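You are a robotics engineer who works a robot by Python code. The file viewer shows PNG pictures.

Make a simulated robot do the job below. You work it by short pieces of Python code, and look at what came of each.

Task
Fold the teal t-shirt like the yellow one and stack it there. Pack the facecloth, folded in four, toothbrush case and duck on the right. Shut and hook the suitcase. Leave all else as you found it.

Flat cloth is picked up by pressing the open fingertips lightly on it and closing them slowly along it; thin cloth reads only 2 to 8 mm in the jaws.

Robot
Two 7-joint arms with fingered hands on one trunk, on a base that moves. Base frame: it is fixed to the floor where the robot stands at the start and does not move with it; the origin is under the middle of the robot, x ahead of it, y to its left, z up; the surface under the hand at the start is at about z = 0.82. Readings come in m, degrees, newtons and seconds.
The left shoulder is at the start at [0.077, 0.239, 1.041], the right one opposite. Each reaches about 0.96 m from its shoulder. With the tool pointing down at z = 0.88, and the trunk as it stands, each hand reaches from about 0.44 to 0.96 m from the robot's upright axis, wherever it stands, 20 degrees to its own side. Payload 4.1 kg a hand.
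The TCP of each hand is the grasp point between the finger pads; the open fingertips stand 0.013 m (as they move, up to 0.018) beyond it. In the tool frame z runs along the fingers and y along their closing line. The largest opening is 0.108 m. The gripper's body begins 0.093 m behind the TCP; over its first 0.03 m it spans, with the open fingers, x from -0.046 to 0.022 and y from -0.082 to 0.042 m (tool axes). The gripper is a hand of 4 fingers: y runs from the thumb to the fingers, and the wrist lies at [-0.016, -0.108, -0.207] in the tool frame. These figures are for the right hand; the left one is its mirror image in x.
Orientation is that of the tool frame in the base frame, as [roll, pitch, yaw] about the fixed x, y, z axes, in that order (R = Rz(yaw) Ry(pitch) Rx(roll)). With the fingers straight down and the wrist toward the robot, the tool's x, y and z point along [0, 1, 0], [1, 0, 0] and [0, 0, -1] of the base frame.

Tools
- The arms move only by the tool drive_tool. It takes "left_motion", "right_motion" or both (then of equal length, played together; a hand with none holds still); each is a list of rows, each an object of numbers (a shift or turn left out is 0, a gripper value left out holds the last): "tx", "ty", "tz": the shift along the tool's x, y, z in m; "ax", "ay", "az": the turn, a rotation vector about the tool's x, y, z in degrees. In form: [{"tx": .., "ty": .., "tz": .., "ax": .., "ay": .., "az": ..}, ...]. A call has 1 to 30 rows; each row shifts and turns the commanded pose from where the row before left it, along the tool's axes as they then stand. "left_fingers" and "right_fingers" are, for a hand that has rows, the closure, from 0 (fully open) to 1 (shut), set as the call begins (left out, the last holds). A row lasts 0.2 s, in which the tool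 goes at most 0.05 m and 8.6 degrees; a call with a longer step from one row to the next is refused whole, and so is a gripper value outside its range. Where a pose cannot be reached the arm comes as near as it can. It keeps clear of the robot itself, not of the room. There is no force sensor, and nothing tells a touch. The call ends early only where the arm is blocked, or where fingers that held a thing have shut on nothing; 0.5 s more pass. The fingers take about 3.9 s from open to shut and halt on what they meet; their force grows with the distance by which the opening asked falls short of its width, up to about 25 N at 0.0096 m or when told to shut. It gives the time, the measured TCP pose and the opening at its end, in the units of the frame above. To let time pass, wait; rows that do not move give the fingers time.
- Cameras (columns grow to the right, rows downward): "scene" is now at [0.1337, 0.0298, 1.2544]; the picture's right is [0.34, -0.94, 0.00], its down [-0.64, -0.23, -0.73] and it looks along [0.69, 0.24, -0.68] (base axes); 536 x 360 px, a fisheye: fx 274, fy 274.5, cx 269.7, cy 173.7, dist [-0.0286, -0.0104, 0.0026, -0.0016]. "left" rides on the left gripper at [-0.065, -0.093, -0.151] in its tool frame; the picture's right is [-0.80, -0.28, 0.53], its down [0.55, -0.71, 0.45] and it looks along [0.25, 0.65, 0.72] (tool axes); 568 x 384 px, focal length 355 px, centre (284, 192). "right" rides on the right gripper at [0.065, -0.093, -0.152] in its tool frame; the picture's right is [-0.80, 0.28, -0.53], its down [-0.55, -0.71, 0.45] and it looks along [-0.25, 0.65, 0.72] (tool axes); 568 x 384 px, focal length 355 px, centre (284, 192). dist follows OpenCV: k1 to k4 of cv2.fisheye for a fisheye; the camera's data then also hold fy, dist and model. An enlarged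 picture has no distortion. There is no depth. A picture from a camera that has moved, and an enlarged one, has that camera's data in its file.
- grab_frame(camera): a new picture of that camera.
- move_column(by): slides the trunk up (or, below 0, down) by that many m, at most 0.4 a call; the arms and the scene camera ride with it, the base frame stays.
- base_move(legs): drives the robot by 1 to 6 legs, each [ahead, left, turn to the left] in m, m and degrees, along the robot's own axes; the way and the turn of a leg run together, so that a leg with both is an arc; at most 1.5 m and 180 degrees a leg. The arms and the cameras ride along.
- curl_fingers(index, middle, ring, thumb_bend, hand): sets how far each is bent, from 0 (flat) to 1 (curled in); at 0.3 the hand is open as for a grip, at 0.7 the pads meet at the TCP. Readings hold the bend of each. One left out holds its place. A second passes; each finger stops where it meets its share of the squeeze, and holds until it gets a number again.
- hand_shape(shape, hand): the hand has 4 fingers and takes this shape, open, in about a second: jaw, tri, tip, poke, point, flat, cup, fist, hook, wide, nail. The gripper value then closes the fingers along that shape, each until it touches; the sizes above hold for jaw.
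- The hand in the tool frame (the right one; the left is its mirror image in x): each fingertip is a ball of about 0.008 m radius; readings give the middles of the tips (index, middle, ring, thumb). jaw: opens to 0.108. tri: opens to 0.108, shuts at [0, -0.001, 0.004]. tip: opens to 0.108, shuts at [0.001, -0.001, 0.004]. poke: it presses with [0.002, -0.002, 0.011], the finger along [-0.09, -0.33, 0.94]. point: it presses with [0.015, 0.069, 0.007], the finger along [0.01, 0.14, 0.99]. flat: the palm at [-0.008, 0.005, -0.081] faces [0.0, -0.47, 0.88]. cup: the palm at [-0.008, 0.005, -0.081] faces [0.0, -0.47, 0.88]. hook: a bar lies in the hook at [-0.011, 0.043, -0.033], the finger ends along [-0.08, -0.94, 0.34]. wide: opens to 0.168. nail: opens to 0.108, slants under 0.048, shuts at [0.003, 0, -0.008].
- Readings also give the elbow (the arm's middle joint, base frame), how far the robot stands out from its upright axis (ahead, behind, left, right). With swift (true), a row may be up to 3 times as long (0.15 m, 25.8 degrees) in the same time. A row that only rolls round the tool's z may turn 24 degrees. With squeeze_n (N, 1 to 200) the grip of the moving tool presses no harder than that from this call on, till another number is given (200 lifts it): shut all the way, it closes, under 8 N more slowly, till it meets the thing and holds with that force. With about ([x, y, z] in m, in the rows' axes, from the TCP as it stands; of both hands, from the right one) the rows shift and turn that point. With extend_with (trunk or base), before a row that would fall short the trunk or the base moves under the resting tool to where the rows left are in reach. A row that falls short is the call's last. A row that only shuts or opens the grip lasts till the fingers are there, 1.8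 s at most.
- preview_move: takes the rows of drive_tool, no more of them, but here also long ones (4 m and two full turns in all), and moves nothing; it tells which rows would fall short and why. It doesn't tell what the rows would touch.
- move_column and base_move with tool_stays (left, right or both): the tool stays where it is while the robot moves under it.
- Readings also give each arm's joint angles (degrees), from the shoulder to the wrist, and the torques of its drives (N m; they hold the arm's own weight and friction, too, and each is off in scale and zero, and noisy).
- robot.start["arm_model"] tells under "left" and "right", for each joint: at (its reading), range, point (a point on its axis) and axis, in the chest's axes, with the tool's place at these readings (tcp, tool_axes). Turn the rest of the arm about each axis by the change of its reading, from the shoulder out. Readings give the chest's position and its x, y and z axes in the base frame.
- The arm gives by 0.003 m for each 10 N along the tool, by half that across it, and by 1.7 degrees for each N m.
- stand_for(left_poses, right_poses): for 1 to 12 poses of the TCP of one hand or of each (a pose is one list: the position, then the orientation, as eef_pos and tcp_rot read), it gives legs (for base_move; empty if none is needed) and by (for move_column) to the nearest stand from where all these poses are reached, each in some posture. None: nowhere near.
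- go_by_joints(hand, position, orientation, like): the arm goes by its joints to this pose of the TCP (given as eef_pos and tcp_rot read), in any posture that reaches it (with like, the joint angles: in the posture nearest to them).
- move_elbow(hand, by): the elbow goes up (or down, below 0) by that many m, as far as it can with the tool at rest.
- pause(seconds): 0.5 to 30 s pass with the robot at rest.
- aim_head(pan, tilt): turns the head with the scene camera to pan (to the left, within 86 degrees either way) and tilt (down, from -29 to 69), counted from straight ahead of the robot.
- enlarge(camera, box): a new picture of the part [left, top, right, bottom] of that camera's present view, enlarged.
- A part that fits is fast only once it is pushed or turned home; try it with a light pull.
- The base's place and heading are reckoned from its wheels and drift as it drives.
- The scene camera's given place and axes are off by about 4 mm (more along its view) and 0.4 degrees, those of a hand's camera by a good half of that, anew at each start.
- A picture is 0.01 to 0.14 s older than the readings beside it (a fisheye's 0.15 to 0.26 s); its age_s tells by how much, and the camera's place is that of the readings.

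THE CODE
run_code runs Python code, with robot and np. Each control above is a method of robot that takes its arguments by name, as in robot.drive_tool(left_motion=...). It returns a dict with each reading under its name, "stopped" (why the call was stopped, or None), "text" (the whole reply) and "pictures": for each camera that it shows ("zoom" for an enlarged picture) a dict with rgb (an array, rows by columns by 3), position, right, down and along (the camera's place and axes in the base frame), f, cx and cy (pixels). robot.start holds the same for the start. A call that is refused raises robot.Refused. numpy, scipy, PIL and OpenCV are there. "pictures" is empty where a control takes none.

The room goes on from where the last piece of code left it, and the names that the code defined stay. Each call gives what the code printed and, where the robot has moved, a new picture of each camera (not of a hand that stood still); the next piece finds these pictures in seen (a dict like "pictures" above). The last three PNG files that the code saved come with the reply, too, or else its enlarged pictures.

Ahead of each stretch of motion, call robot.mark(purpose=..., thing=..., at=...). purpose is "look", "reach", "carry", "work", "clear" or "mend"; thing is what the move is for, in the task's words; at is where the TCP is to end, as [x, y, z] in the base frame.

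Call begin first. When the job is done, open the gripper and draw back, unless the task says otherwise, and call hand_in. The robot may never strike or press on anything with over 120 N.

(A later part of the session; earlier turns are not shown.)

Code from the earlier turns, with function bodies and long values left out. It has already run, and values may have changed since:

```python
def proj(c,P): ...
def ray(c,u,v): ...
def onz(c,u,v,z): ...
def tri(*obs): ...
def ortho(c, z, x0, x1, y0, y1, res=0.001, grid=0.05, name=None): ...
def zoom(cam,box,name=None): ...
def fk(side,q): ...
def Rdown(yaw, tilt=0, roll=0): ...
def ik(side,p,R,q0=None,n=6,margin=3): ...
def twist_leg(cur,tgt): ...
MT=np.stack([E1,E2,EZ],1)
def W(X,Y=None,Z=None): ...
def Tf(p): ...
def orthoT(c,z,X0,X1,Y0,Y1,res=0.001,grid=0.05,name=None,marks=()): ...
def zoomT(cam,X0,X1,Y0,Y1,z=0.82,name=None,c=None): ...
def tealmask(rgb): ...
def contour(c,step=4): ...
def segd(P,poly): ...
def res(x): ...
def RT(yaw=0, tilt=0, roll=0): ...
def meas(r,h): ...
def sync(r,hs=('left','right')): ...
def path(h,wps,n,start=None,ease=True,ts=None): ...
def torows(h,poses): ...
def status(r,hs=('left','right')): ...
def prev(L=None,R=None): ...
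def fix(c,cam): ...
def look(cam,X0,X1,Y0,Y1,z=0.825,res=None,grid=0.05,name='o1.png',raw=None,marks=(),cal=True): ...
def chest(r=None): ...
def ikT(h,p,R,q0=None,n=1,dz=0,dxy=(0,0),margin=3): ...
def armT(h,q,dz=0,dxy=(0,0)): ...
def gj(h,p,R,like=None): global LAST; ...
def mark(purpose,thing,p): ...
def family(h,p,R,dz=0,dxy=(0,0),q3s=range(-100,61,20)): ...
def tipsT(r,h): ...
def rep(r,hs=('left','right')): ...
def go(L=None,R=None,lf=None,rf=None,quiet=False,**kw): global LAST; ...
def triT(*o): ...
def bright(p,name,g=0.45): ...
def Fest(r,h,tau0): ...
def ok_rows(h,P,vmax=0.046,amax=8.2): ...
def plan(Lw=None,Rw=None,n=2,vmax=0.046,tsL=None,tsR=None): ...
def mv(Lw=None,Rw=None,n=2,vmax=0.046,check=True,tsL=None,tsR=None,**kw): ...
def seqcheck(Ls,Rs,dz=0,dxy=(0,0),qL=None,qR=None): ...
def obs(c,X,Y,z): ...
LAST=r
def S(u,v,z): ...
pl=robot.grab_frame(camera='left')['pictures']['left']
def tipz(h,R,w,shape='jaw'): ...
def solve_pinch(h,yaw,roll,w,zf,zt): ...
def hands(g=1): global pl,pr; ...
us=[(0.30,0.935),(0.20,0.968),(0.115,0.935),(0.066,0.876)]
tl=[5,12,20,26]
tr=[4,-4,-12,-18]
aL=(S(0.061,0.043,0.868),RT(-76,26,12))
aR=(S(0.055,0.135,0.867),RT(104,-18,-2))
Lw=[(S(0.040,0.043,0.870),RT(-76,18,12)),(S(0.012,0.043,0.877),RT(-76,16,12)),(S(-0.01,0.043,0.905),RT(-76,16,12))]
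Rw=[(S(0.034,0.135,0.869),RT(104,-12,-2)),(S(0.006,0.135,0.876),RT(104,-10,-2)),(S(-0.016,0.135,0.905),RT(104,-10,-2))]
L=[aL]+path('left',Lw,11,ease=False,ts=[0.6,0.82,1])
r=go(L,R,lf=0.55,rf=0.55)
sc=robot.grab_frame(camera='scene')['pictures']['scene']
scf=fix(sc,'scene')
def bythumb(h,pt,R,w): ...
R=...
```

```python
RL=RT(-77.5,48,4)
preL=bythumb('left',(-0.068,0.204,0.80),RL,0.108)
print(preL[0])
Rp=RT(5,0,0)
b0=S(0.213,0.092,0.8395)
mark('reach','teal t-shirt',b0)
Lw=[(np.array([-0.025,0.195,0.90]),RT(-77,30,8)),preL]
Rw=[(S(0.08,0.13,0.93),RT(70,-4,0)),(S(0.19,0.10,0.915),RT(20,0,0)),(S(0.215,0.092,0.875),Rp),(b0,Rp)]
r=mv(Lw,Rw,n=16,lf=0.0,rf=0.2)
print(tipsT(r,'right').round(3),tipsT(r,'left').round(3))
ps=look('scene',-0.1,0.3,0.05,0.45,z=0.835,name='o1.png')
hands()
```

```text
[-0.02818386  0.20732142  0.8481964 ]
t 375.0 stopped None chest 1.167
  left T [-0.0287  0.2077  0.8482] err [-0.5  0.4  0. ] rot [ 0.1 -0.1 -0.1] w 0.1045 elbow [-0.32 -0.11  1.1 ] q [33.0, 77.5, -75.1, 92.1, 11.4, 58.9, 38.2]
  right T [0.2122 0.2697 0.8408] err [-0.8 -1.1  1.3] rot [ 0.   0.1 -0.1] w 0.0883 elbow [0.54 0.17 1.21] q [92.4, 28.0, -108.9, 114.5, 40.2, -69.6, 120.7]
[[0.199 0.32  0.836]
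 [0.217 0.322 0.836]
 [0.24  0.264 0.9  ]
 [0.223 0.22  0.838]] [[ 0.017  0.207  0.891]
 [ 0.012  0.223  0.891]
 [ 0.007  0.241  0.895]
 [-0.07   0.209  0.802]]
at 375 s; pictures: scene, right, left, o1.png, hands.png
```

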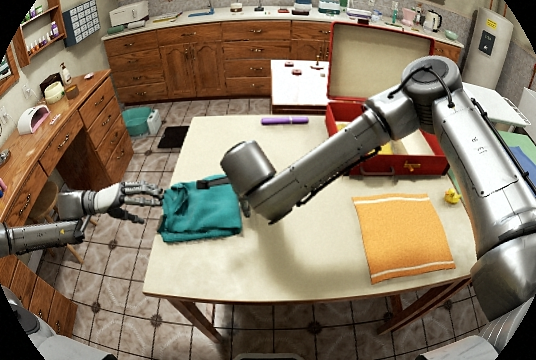

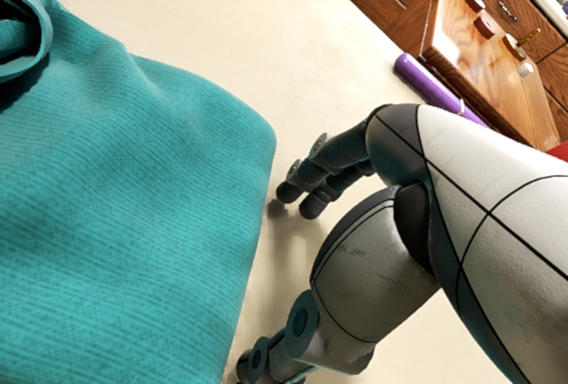

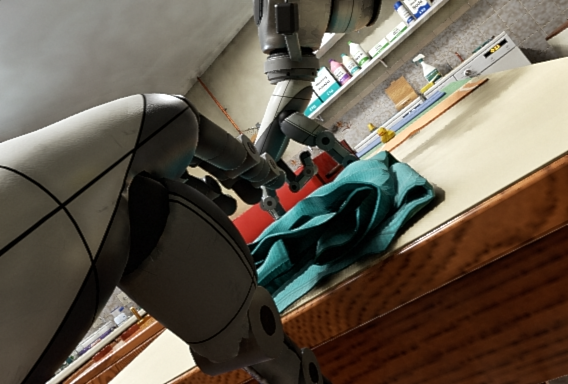

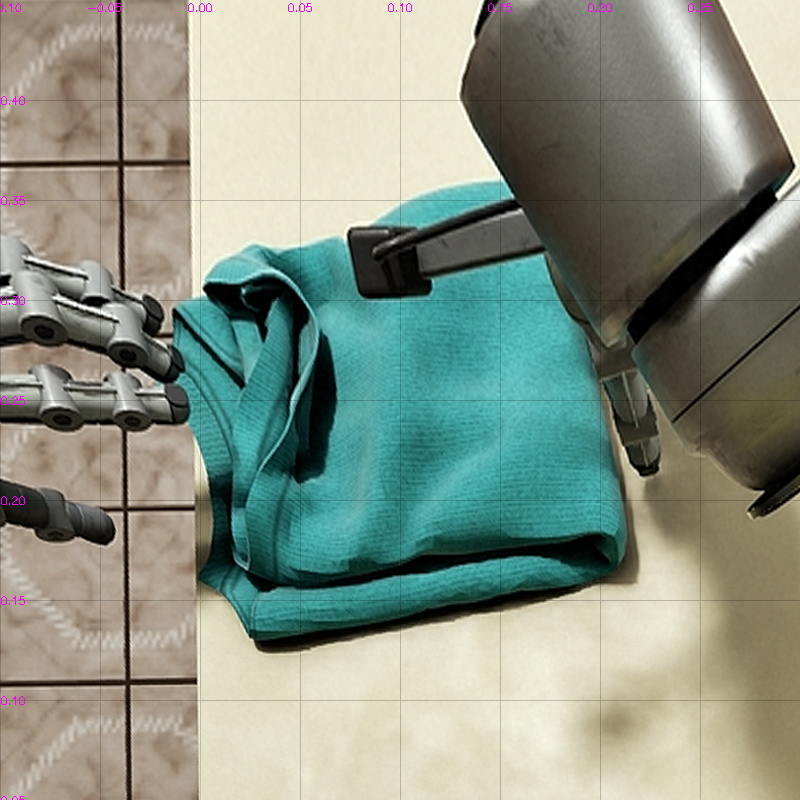

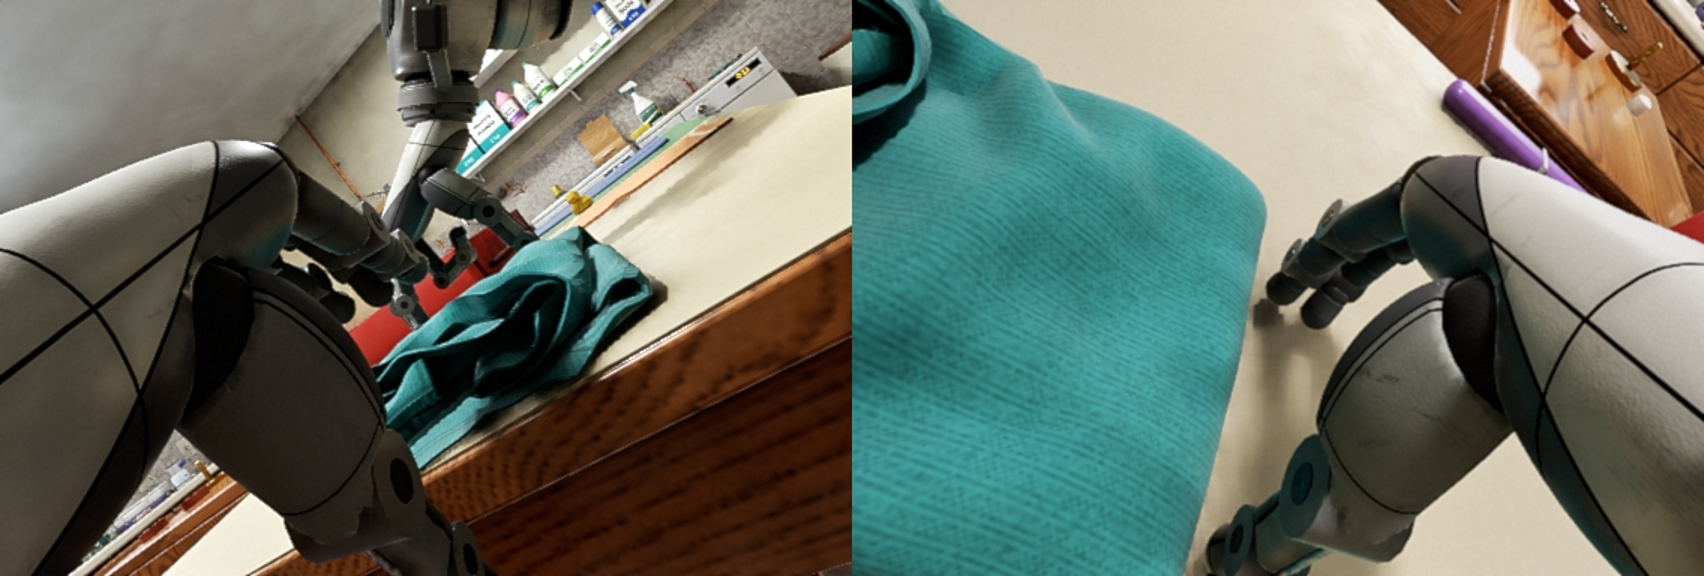

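```python
b1=b0+np.array([-0.052,0,-0.002])
mark('work','teal t-shirt',b1)
r=mv(Rw=[(b1,Rp)],n=6)
ps=look('scene',-0.12,0.28,0.05,0.45,z=0.825,name='o1.png',raw='raw1.png')
hands()
```

```text
t 376.6 stopped None chest 1.17
  right T [0.1606 0.2702 0.8392] err [-0.5 -0.6  1.7] rot [ 0.   0.1 -0.1] w 0.0883 elbow [0.5  0.17 1.2 ] q [92.8, 20.7, -106.9, 107.9, 43.5, -70.5, 120.1]
at 377 s; pictures: scene, right, raw1.png, o1.png, hands.png
```

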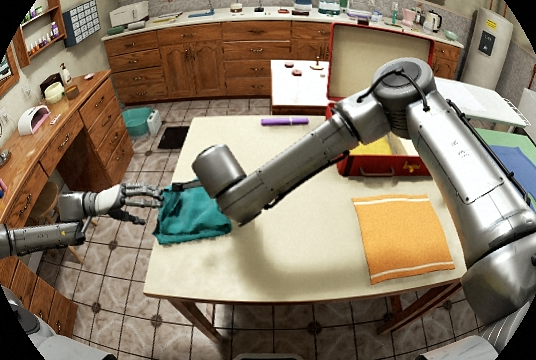

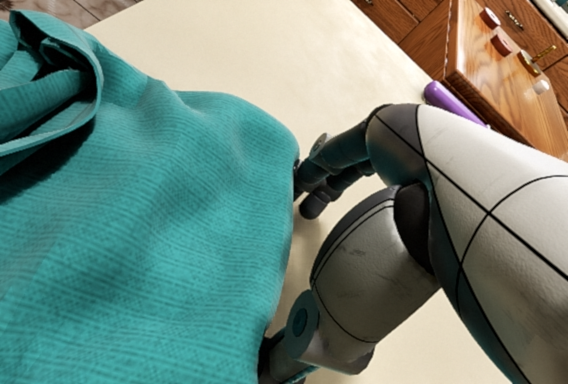

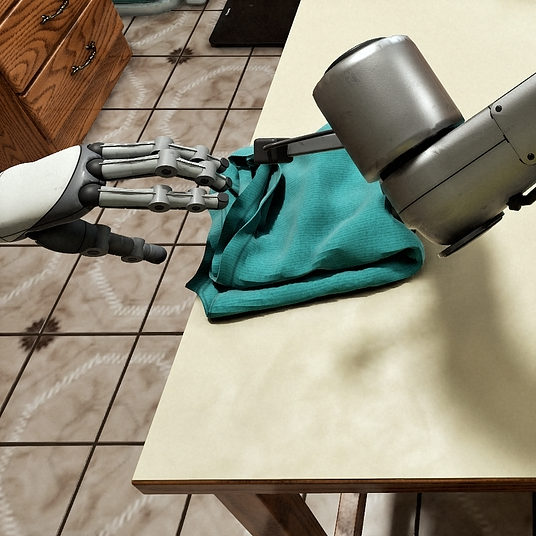

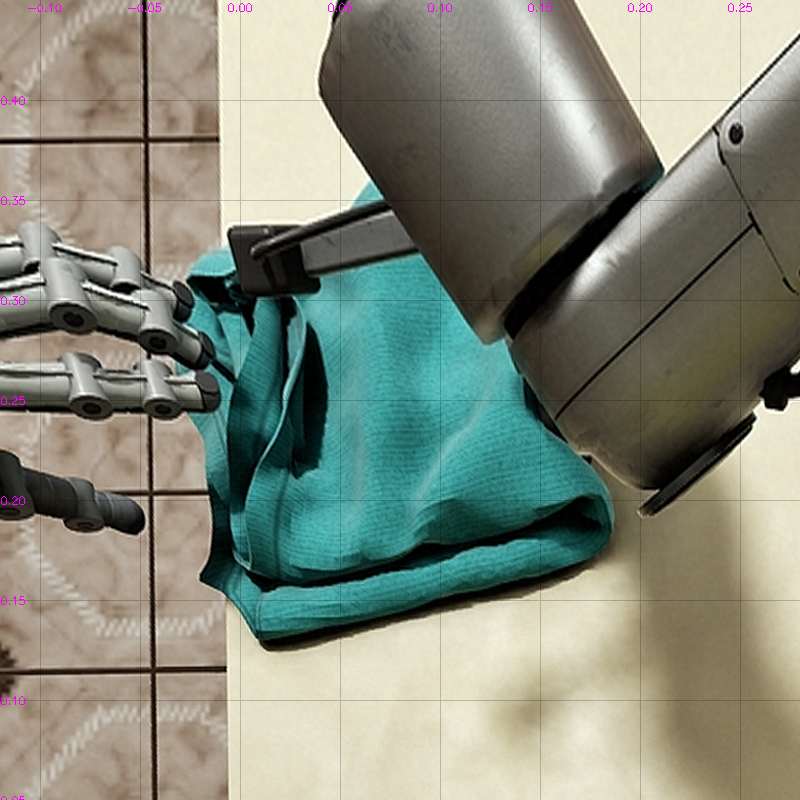

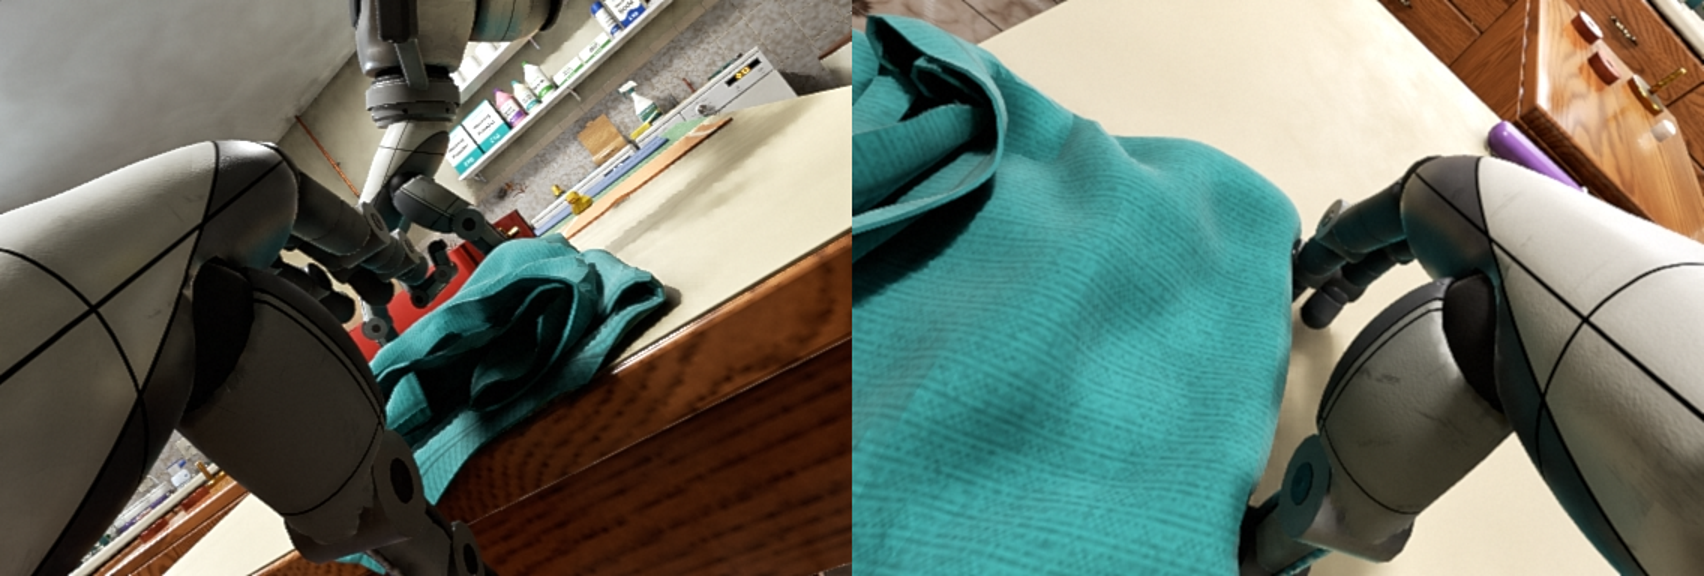

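```python
b2=b1+np.array([-0.021,0,0])
mark('work','teal t-shirt',b2)
r=mv(Rw=[(b2,Rp)],n=3)
ps=look('scene',-0.12,0.28,0.05,0.45,z=0.825,name='o1.png',raw='raw1.png')
hands()
```

```text
t 377.9 stopped None chest 1.171
  right T [0.1397 0.2701 0.839 ] err [-0.3 -0.7  1.5] rot [ 0.   0.1 -0.1] w 0.0883 elbow [0.48 0.17 1.2 ] q [93.4, 17.8, -106.5, 105.1, 44.9, -70.3, 120.0]
at 379 s; pictures: scene, right, raw1.png, o1.png, hands.png
```

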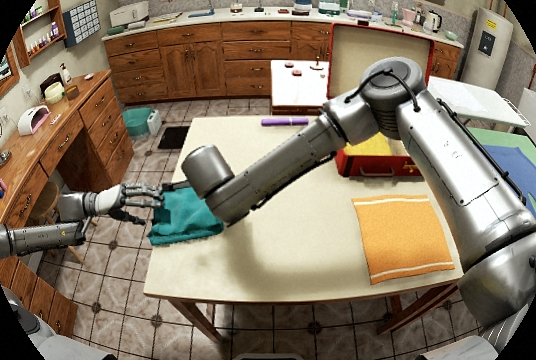

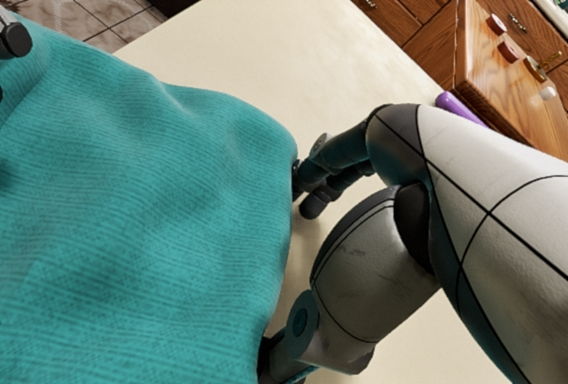

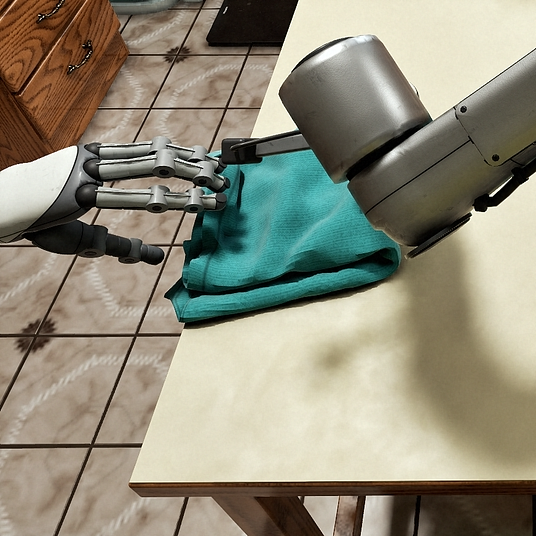

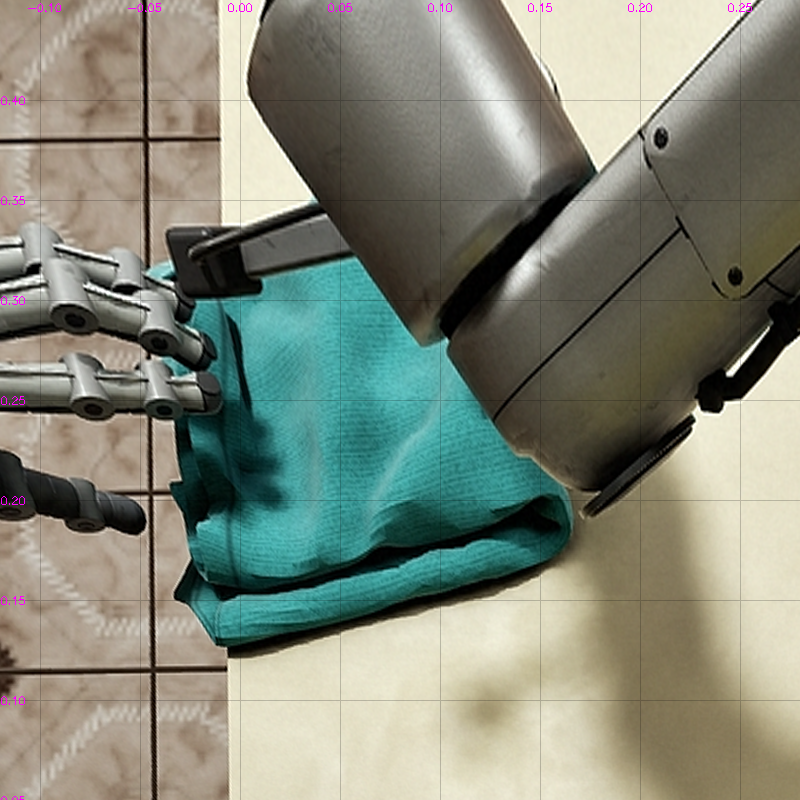

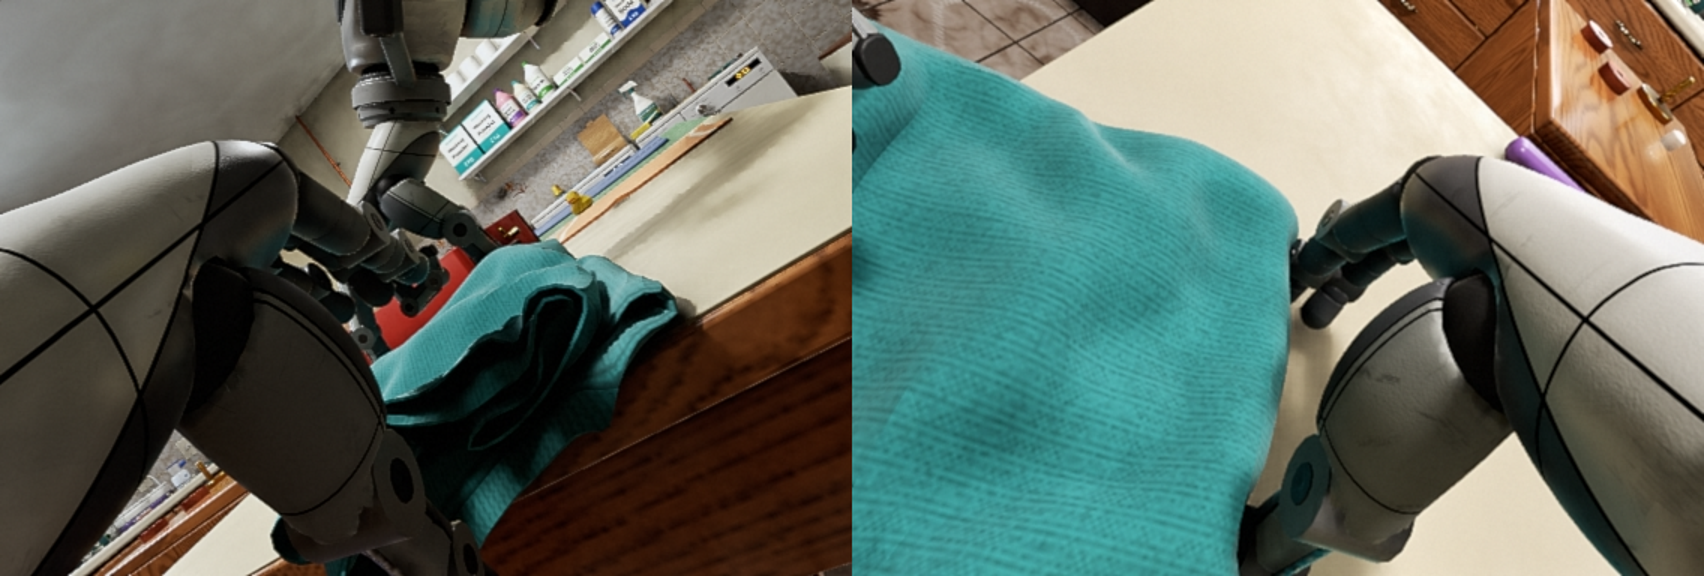

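```python
z=zoom('left',[240,150,500,384]); bright(z,'z1.png',0.6)
for (u,v) in [(415,255),(405,280),(385,290),(360,312),(340,335),(322,360)]:
    d=ray(pl,u,v); o=Tf(pl['position']); dT=MT.T@d
    print((u,v),[ (o+dT*(X-o[0])/dT[0]).round(3).tolist() for X in (-0.02,-0.03)])
for P in [(-0.011,0.17,0.82),(-0.012,0.21,0.82),(-0.012,0.21,0.795),(-0.023,0.215,0.79)]: print(P,proj(pl,W(*P)).round(0))
```

```text
(415, 255) [[-0.02, 0.155, 0.816], [-0.03, 0.152, 0.82]]
(405, 280) [[-0.02, 0.167, 0.808], [-0.03, 0.163, 0.812]]
(385, 290) [[-0.02, 0.179, 0.808], [-0.03, 0.174, 0.812]]
(360, 312) [[-0.02, 0.198, 0.804], [-0.03, 0.192, 0.808]]
(340, 335) [[-0.02, 0.217, 0.798], [-0.03, 0.21, 0.802]]
(322, 360) [[-0.02, 0.237, 0.789], [-0.03, 0.229, 0.794]]
(-0.011, 0.17, 0.82) [386. 256.]
(-0.012, 0.21, 0.82) [328. 290.]
(-0.012, 0.21, 0.795) [355. 325.]
(-0.023, 0.215, 0.79) [350. 348.]
at 379 s; pictures: z1.png
```

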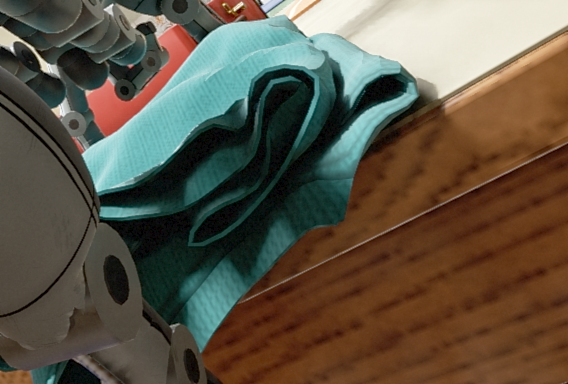

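```python
def bythumb2(pt,R):
    t=np.array(LAST['left_fingertips'][3]); return np.array(pt,float)-MT.T@R@t, R
R58=RT(-77.5,57,4); R50=RT(-77.5,50,4)
Lw=[bythumb2((-0.048,0.212,0.783),R58),bythumb2((-0.0245,0.216,0.784),R58),bythumb2((-0.0235,0.216,0.812),RT(-77.5,55,4)),bythumb2((-0.019,0.217,0.835),RT(-77.5,52,4)),bythumb2((-0.006,0.22,0.8368),R50)]
Rw=[(np.array([0.19,0.265,0.875]),Rp),(np.array([0.33,0.22,0.95]),RT(8,0,0)),(np.array([0.47,0.17,0.98]),RT(12,0,0))]
mark('reach','teal t-shirt',Lw[-1][0])
r=mv(Lw,Rw,n=13)
rep(r,['left']); print(tipsT(r,'left').round(3))
ps=look('scene',-0.12,0.28,0.05,0.45,z=0.825,name='o1.png',raw='raw1.png')
hands()
```

```text
Traceback (most recent call last):
  File "code139", line 7, in <module>
    r=mv(Lw,Rw,n=13)
  File "code85", line 17, in mv
    if 'every row' not in t: raise RuntimeError(t)
                             ^^^^^^^^^^^^^^^^^^^^^
RuntimeError: right hand would fall short: row 11, 12, 13 (row 11: joint 3, 4 at its end (1 is at the shoulder); short by 0.029 m and 1.0 degrees; another posture of the arm reaches the last pose; with extend_with the robot looks for a place from which the rows are in reach)
left fingertips at the last pose, as now bent (base frame): [[0.565, 0.121, 0.928], [0.563, 0.138, 0.93], [0.558, 0.157, 0.934], [0.483, 0.133, 0.837]]
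right fingertips at the last pose, as now bent (base frame): [[0.937, 0.089, 0.976], [0.955, 0.092, 0.977], [0.98, 0.035, 1.04], [0.965, -0.01, 0.978]]
at 379 s; pictures: scene
```

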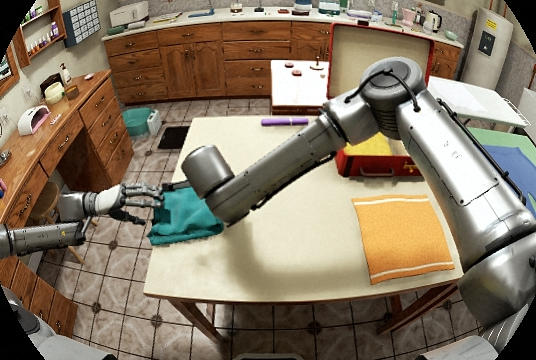

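```python
Rw=[(np.array([0.19,0.272,0.875]),Rp),(np.array([0.33,0.275,0.95]),RT(22,0,0)),(np.array([0.48,0.27,0.98]),RT(38,0,0))]
r=mv(Lw,Rw,n=13)
rep(r,['left']); print(tipsT(r,'left').round(3))
ps=look('scene',-0.12,0.28,0.05,0.45,z=0.825,name='o1.png',raw='raw1.png')
hands()
```

```text
t 382.3 stopped None chest 1.171
  left T [0.0331 0.2185 0.8851] err [-0.2  0.4  0.4] rot [-0.2  0.1  0.2] w 0.1045 elbow [-0.31 -0.1   1.1 ] q [34.8, 75.8, -72.6, 99.8, 12.6, 50.4, 39.4]
  right T [0.4794 0.2695 0.9811] err [-0.6 -0.5  1.1] rot [ 0.1  0.1 -0.2] w 0.0883 elbow [ 0.8  -0.01  1.34] q [107.4, 77.9, -121.4, 130.9, 56.2, -27.6, 56.5]
left z 0.8851 err [-0.2  0.4  0.4] tips [-0.0079, 0.0618, 0.0037] [0.007, -0.0616, 0.0021] tipz [0.9295 0.8371] w 0.1045 tq [9.4, 16.8, 6.65, 1.79, 0.2, 0.97, -0.01]
[[ 0.077  0.217  0.93 ]
 [ 0.073  0.233  0.93 ]
 [ 0.067  0.251  0.934]
 [-0.006  0.221  0.837]]
at 382 s; pictures: scene, right, left, raw1.png, o1.png, hands.png
```

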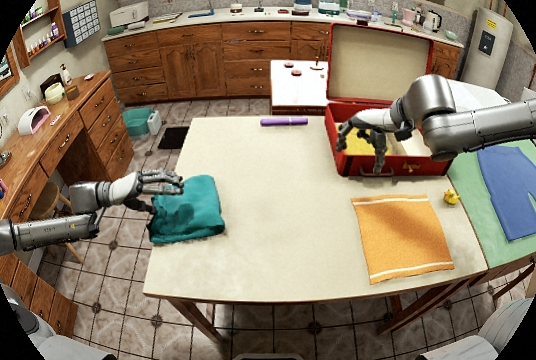

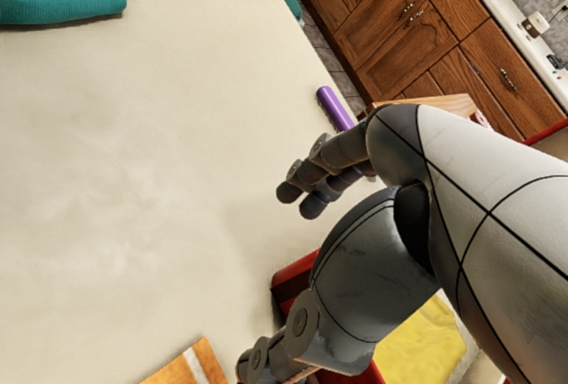

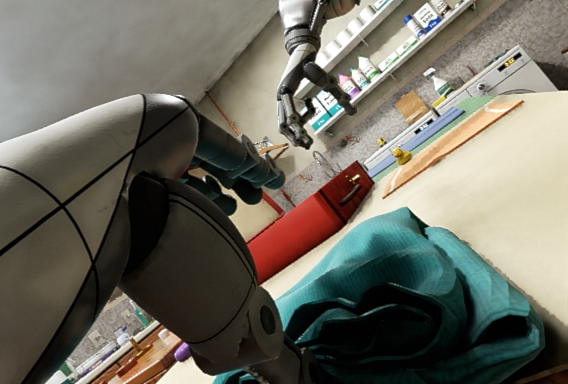

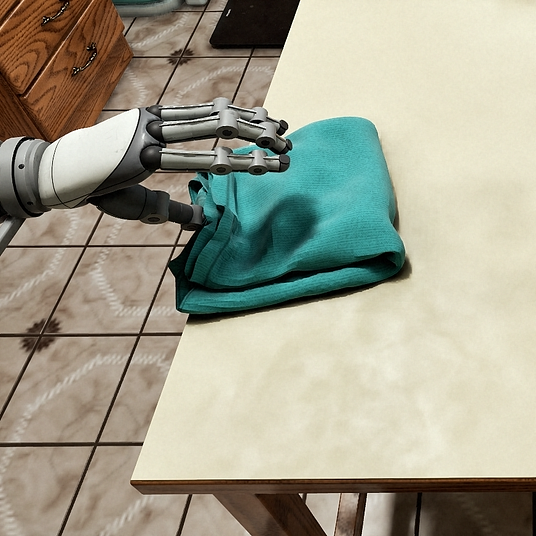

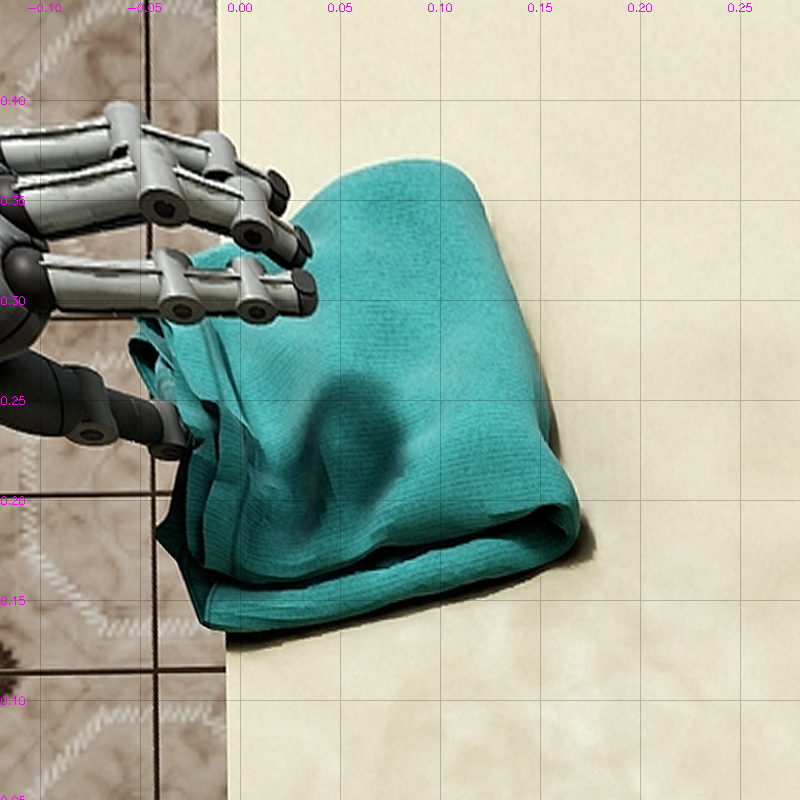

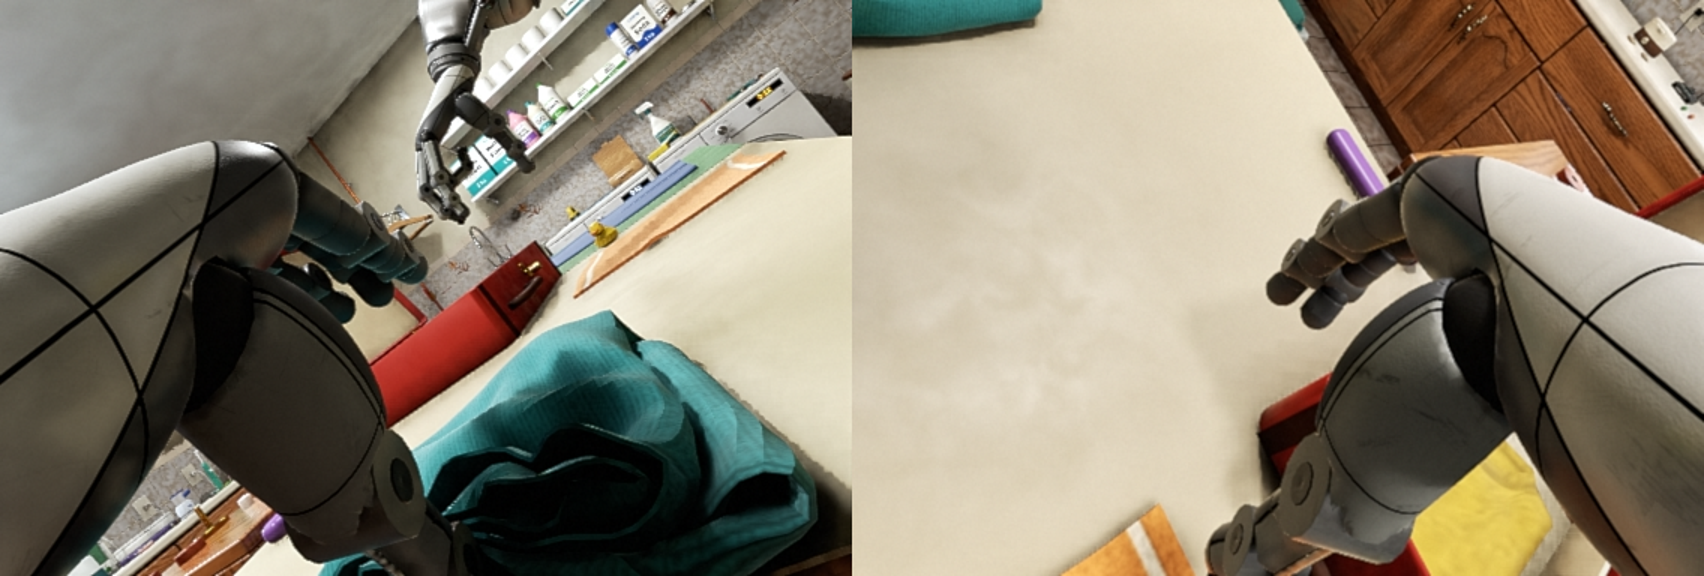

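```python
a=zoomT('scene',-0.07,0.02,0.17,0.29,z=0.84); bright(a,'z1.png',0.65)
b=zoom('left',[230,250,430,384]); bright(b,'z2.png',0.45)
print(proj(a,W(tipsT(LAST,'left')[3])).round(0), proj(b,W(tipsT(LAST,'left')[3])).round(0))
```

```text
[329. 282.] [261. 415.]
at 382 s; pictures: z1.png, z2.png
```

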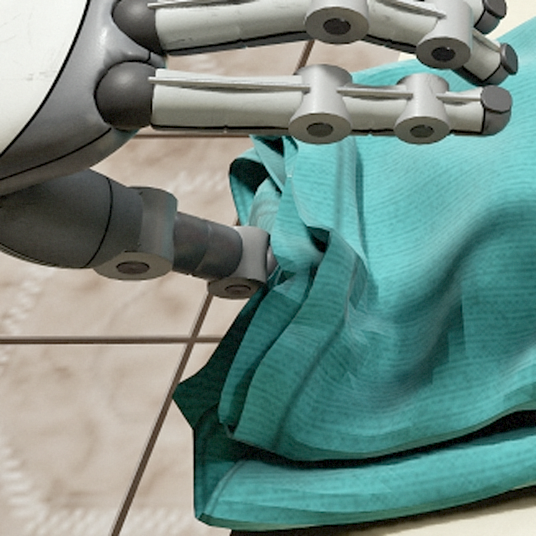

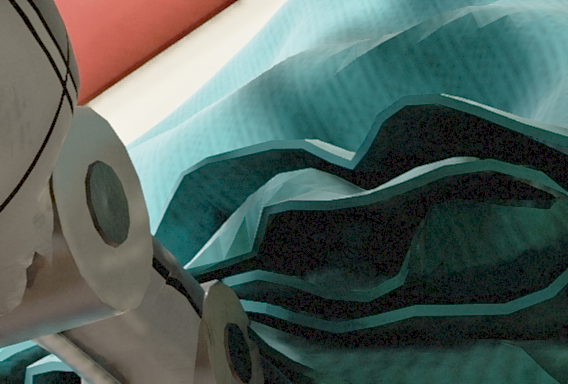

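```python
e=(np.array([0.016,0.2225,0.856]),R50)
mark('work','teal t-shirt',e[0])
L=path('left',[e],18,ease=False)+[e]*2
r=go(L,None,lf=1.0,squeeze_n=13)
rep(r,['left']); print(tipsT(r,'left').round(3))
a=zoomT('scene',-0.07,0.08,0.13,0.33,z=0.84); bright(a,'z1.png',0.7)
b=zoom('left',[200,170,520,384]); bright(b,'z2.png',0.55)
```

```text
t 386.8 stopped None chest 1.171
  left T [0.0173 0.2223 0.8558] err [ 1.3 -0.2 -0.2] rot [-0.2  0.1  0.2] w 0.0 elbow [-0.31 -0.09  1.08] q [33.8, 73.4, -73.7, 93.8, 11.9, 54.5, 38.2]
left z 0.8558 err [ 1.3 -0.2 -0.2] tips [-0.0099, 0.0038, 0.0047] [0.0005, -0.0148, 0.0043] tipz [0.855  0.8418] w 0.0 tq [9.98, 17.15, 6.34, 1.56, 0.18, 0.91, 0.02]
[[0.025 0.214 0.855]
 [0.02  0.233 0.855]
 [0.012 0.249 0.857]
 [0.011 0.222 0.842]]
at 387 s; pictures: scene, left, z1.png, z2.png
```

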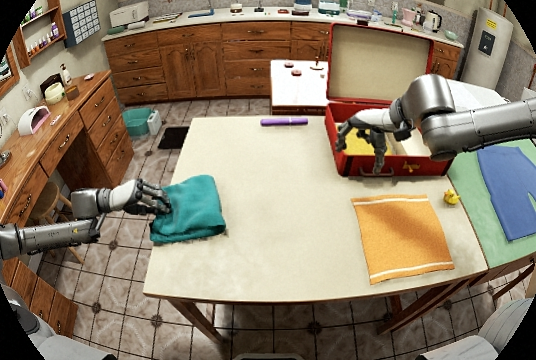

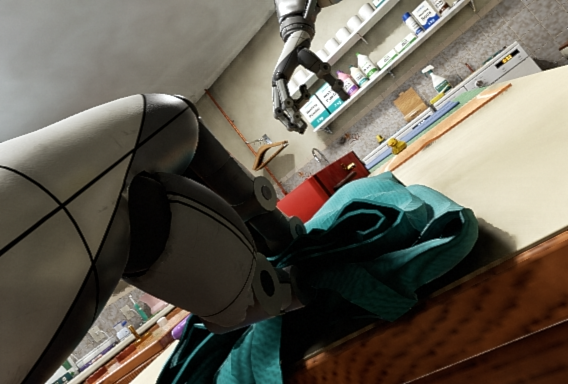

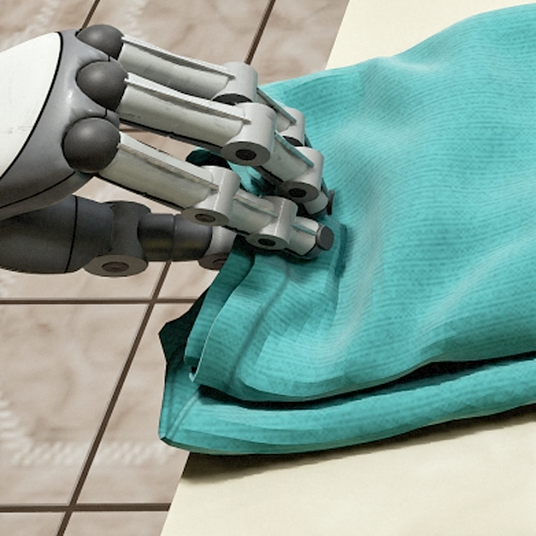

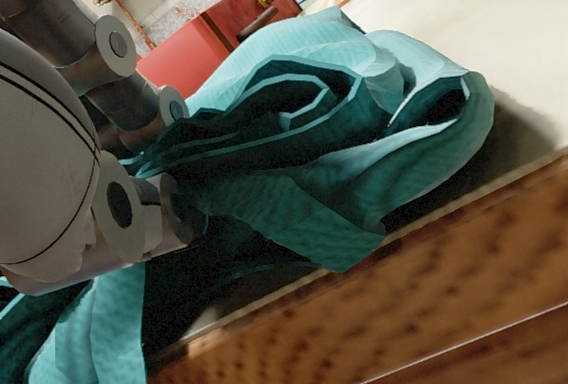

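```python
Lw=[(np.array([0.035,0.226,0.915]),RT(-77,38,4)),(np.array([0.085,0.238,0.985]),RT(-75,20,4)),(np.array([0.15,0.255,1.025]),RT(-68,6,3))]
mark('carry','teal t-shirt',Lw[-1][0])
r=mv(Lw,n=14)
rep(r,['left'])
a=zoomT('scene',-0.05,0.35,0.15,0.6,z=0.88,name='z1.png')
hands()
```

```text
t 390.5 stopped None chest 1.171
  left T [0.1512 0.2557 1.0258] err [1.2 0.7 0.8] rot [-0.1  0.3  0.2] w 0.0 elbow [-0.21  0.02  1.36] q [111.0, 70.2, -122.3, 110.8, -34.8, 19.8, 127.5]
left z 1.0258 err [1.2 0.7 0.8] tips [-0.0102, 0.0011, 0.0041] [0.0003, -0.0141, 0.0058] tipz [1.0213 1.0186] w 0.0 tq [13.03, 2.69, 6.84, -2.35, 0.64, -0.63, -0.04]
at 391 s; pictures: scene, left, z1.png, hands.png
```

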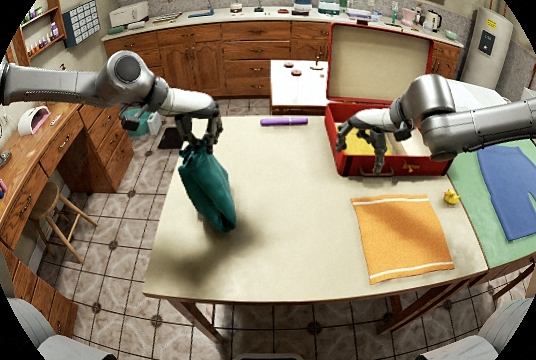

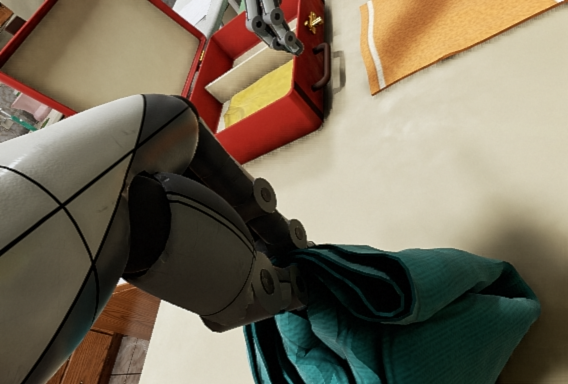

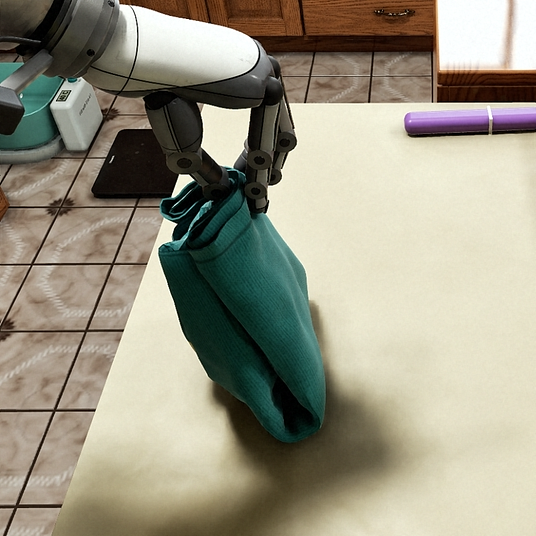

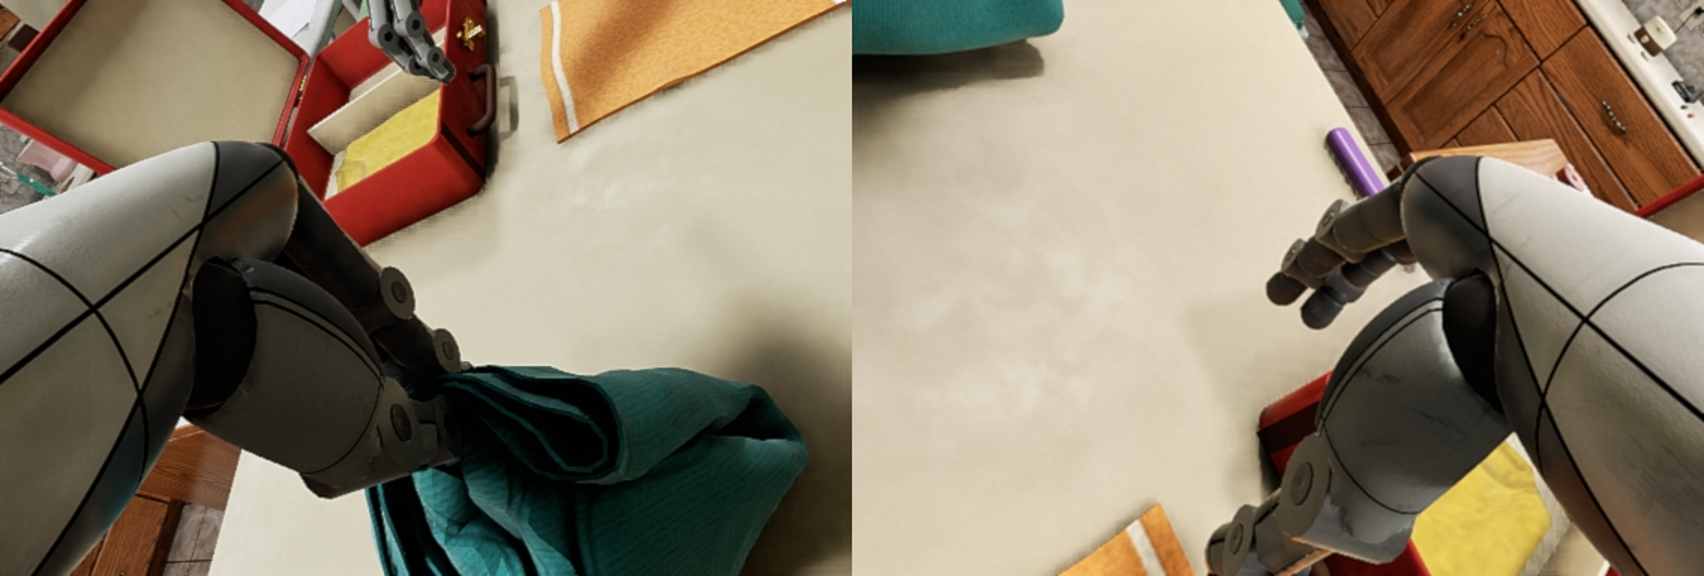

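```python
Lw=[(np.array([0.19,0.27,1.06]),RT(-40,8,0)),(np.array([0.225,0.28,1.07]),RT(-4,10,0))]
L,_=plan(Lw,None,14); prev(L)
q=LAST['left_joint angles']
for p,R in Lw+[(np.array([0.225,0.40,1.06]),RT(-2,10,0)),(np.array([0.225,0.48,1.01]),RT(0,0,0)),(np.array([0.225,0.55,0.94]),RT(0,-10,0)),(np.array([0.225,0.58,0.885]),RT(0,-15,0))]:
    e,q=ikT('left',p,R,q); print(p,round(e,3),q.round(0),armT('left',q,0,(0,0))[[3,5]].round(2).tolist())
```

```text
every row is in reach
left fingertips at the last pose, as now bent (base frame): [[0.729, 0.171, 1.067], [0.71, 0.176, 1.065], [0.692, 0.176, 1.069], [0.717, 0.159, 1.063]]
[0.19 0.27 1.06] 0.0 [ 132.   59. -144.  125.   10.  -11.  118.] [[-0.13, 0.01, 1.45], [0.09, 0.18, 1.25]]
[0.225 0.28  1.07 ] 0.0 [ 140.   42. -140.  132.   42.  -42.  135.] [[-0.02, 0.02, 1.49], [0.2, 0.14, 1.26]]
[0.225 0.4   1.06 ] 0.0 [ 133.   35. -142.  110.   50.  -31.  126.] [[0.02, 0.06, 1.46], [0.2, 0.26, 1.25]]
[0.225 0.48  1.01 ] 0.0 [ 121.   27. -136.   86.   89.  -28.   88.] [[0.06, 0.11, 1.39], [0.21, 0.37, 1.22]]
[0.225 0.55  0.94 ] 0.0 [  99.   14. -115.   38.  111.  -50.   43.] [[0.1, 0.16, 1.23], [0.21, 0.48, 1.16]]
[0.225 0.58  0.885] 0.029 [ 88.   8. -91.  21.  90. -55.  35.] [[0.13, 0.15, 1.15], [0.2, 0.49, 1.11]]
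at 394 s; pictures: scene
```

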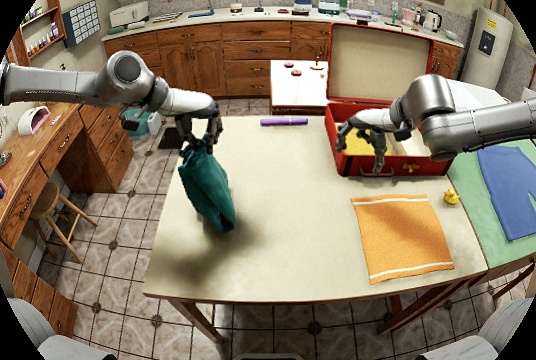

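```python
print(LAST['text'])
Lw=[(np.array([0.165,0.265,1.06]),RT(-40,8,0)),(np.array([0.175,0.265,1.072]),RT(-2,10,0))]
mark('carry','teal t-shirt',(0.59,0.275,1.072))
r=mv(Lw,n=14)
```

```text
t: 390.5
left_eef_pos: [0.6429, 0.1535, 1.0258]
left_tcp_rot: [173.9, -3.3, 106.8]
left_gripper_width: 0.0
left_shape: jaw
left_bend: [0.7, 0.71, 0.72, 0.7]
left_fingertips: [[-0.0102, 0.0011, 0.0041], [0.0089, 0.0025, 0.0061], [0.0272, -0.0002, 0.0009], [0.0003, -0.0141, 0.0058]]
left_joint angles: [111.0, 70.2, -122.3, 110.8, -34.8, 19.8, 127.5]
left_joint torques: [13.03, 2.69, 6.84, -2.35, 0.64, -0.63, -0.04]
left_elbow: [0.261, -0.053, 1.356]
right_eef_pos: [0.9715, 0.1386, 0.9811]
right_tcp_rot: [-179.9, -0.1, -146.8]
right_gripper_width: 0.0883
right_shape: tri
right_bend: [0.38, 0.38, 0.95, 0.37]
right_fingertips: [[0.0088, 0.0508, 0.0046], [-0.0096, 0.0514, 0.0043], [-0.0268, -0.0084, -0.0597], [-0.006, -0.0507, 0.0028]]
right_joint angles: [107.5, 77.9, -121.4, 131.0, 56.1, -27.8, 56.6]
right_joint torques: [14.89, 2.63, 9.41, -1.04, -1.0, 0.65, 0.03]
right_elbow: [1.264, -0.165, 1.338]
left joints allow a turn about the tool's z of: [330.0, -20.0]
trunk travel left (down, up): [-0.677, 0.263]
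robot x, y, heading: [0.7189, -0.4197, 85.4]
stands out: [0.65, 0.29, 0.57, 0.61]
chest position: [0.7196, -0.4161, 1.1707]
chest axes: [[0.0769, 0.997, -0.004], [-0.997, 0.0769, -0.0001], [0.0002, 0.004, 1.0]]
head pan, tilt: [0.0, 45.0]
t 399.6 stopped None chest 1.17
  left T [0.176  0.2652 1.0723] err [1.  0.2 0.3] rot [-0.3 -0.1  0.1] w 0.0 elbow [-0.15  0.04  1.39] q [117.4, 61.1, -112.7, 139.2, 47.2, -66.1, 114.6]
at 400 s; pictures: scene, left
```

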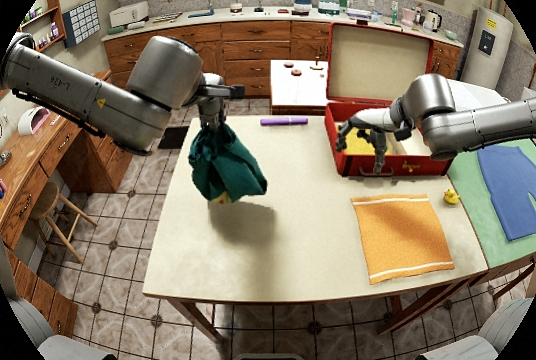

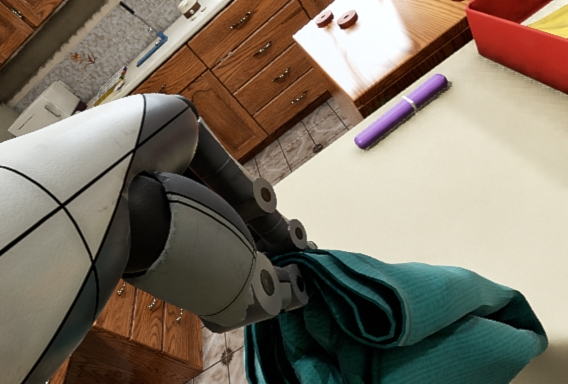

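```python
a=zoom('scene',[170,105,290,225]); bright(a,'z1.png',0.6)
```

```text
at 400 s; pictures: z1.png
```

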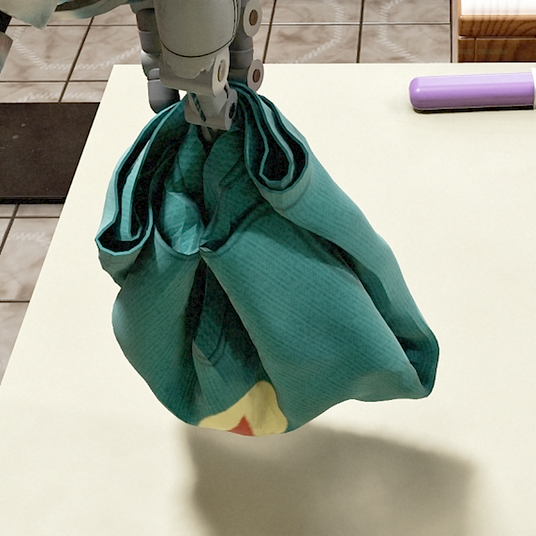

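```python
cur=LAST['robot x, y, heading']; t=W(0.69,-0.297,0)
leg=twist_leg(cur,[t[0],t[1],cur[2]]); print(leg)
r=robot.base_move(legs=[leg]); LAST=r; sync(r); status(r)
print(r['robot x, y, heading'],Tf(np.r_[r['robot x, y, heading'][:2],0]))
ps=look('scene',0.42,0.92,0.25,0.75,z=0.845,name='o1.png',raw='raw1.png')
hands()
```

```text
[0.008860209793388469, -0.41320950483058544, 0.0]
t 403.0 stopped None chest 1.17
  left T [0.5816 0.2799 1.072 ] err [0. 0. 0.] rot [0. 0. 0.] w 0.0 elbow [0.26 0.06 1.39] q [117.3, 61.1, -112.7, 139.2, 47.2, -66.1, 114.5]
  right T [0.8871 0.2867 0.981 ] err [0. 0. 0.] rot [0. 0. 0.] w 0.0883 elbow [1.21 0.01 1.34] q [107.6, 78.0, -121.5, 131.0, 56.4, -27.7, 56.4]
[1.128, -0.4419, 86.1] [ 0.68634053 -0.29520482  0.        ]
at 404 s; pictures: scene, right, left, raw1.png, o1.png, hands.png
```

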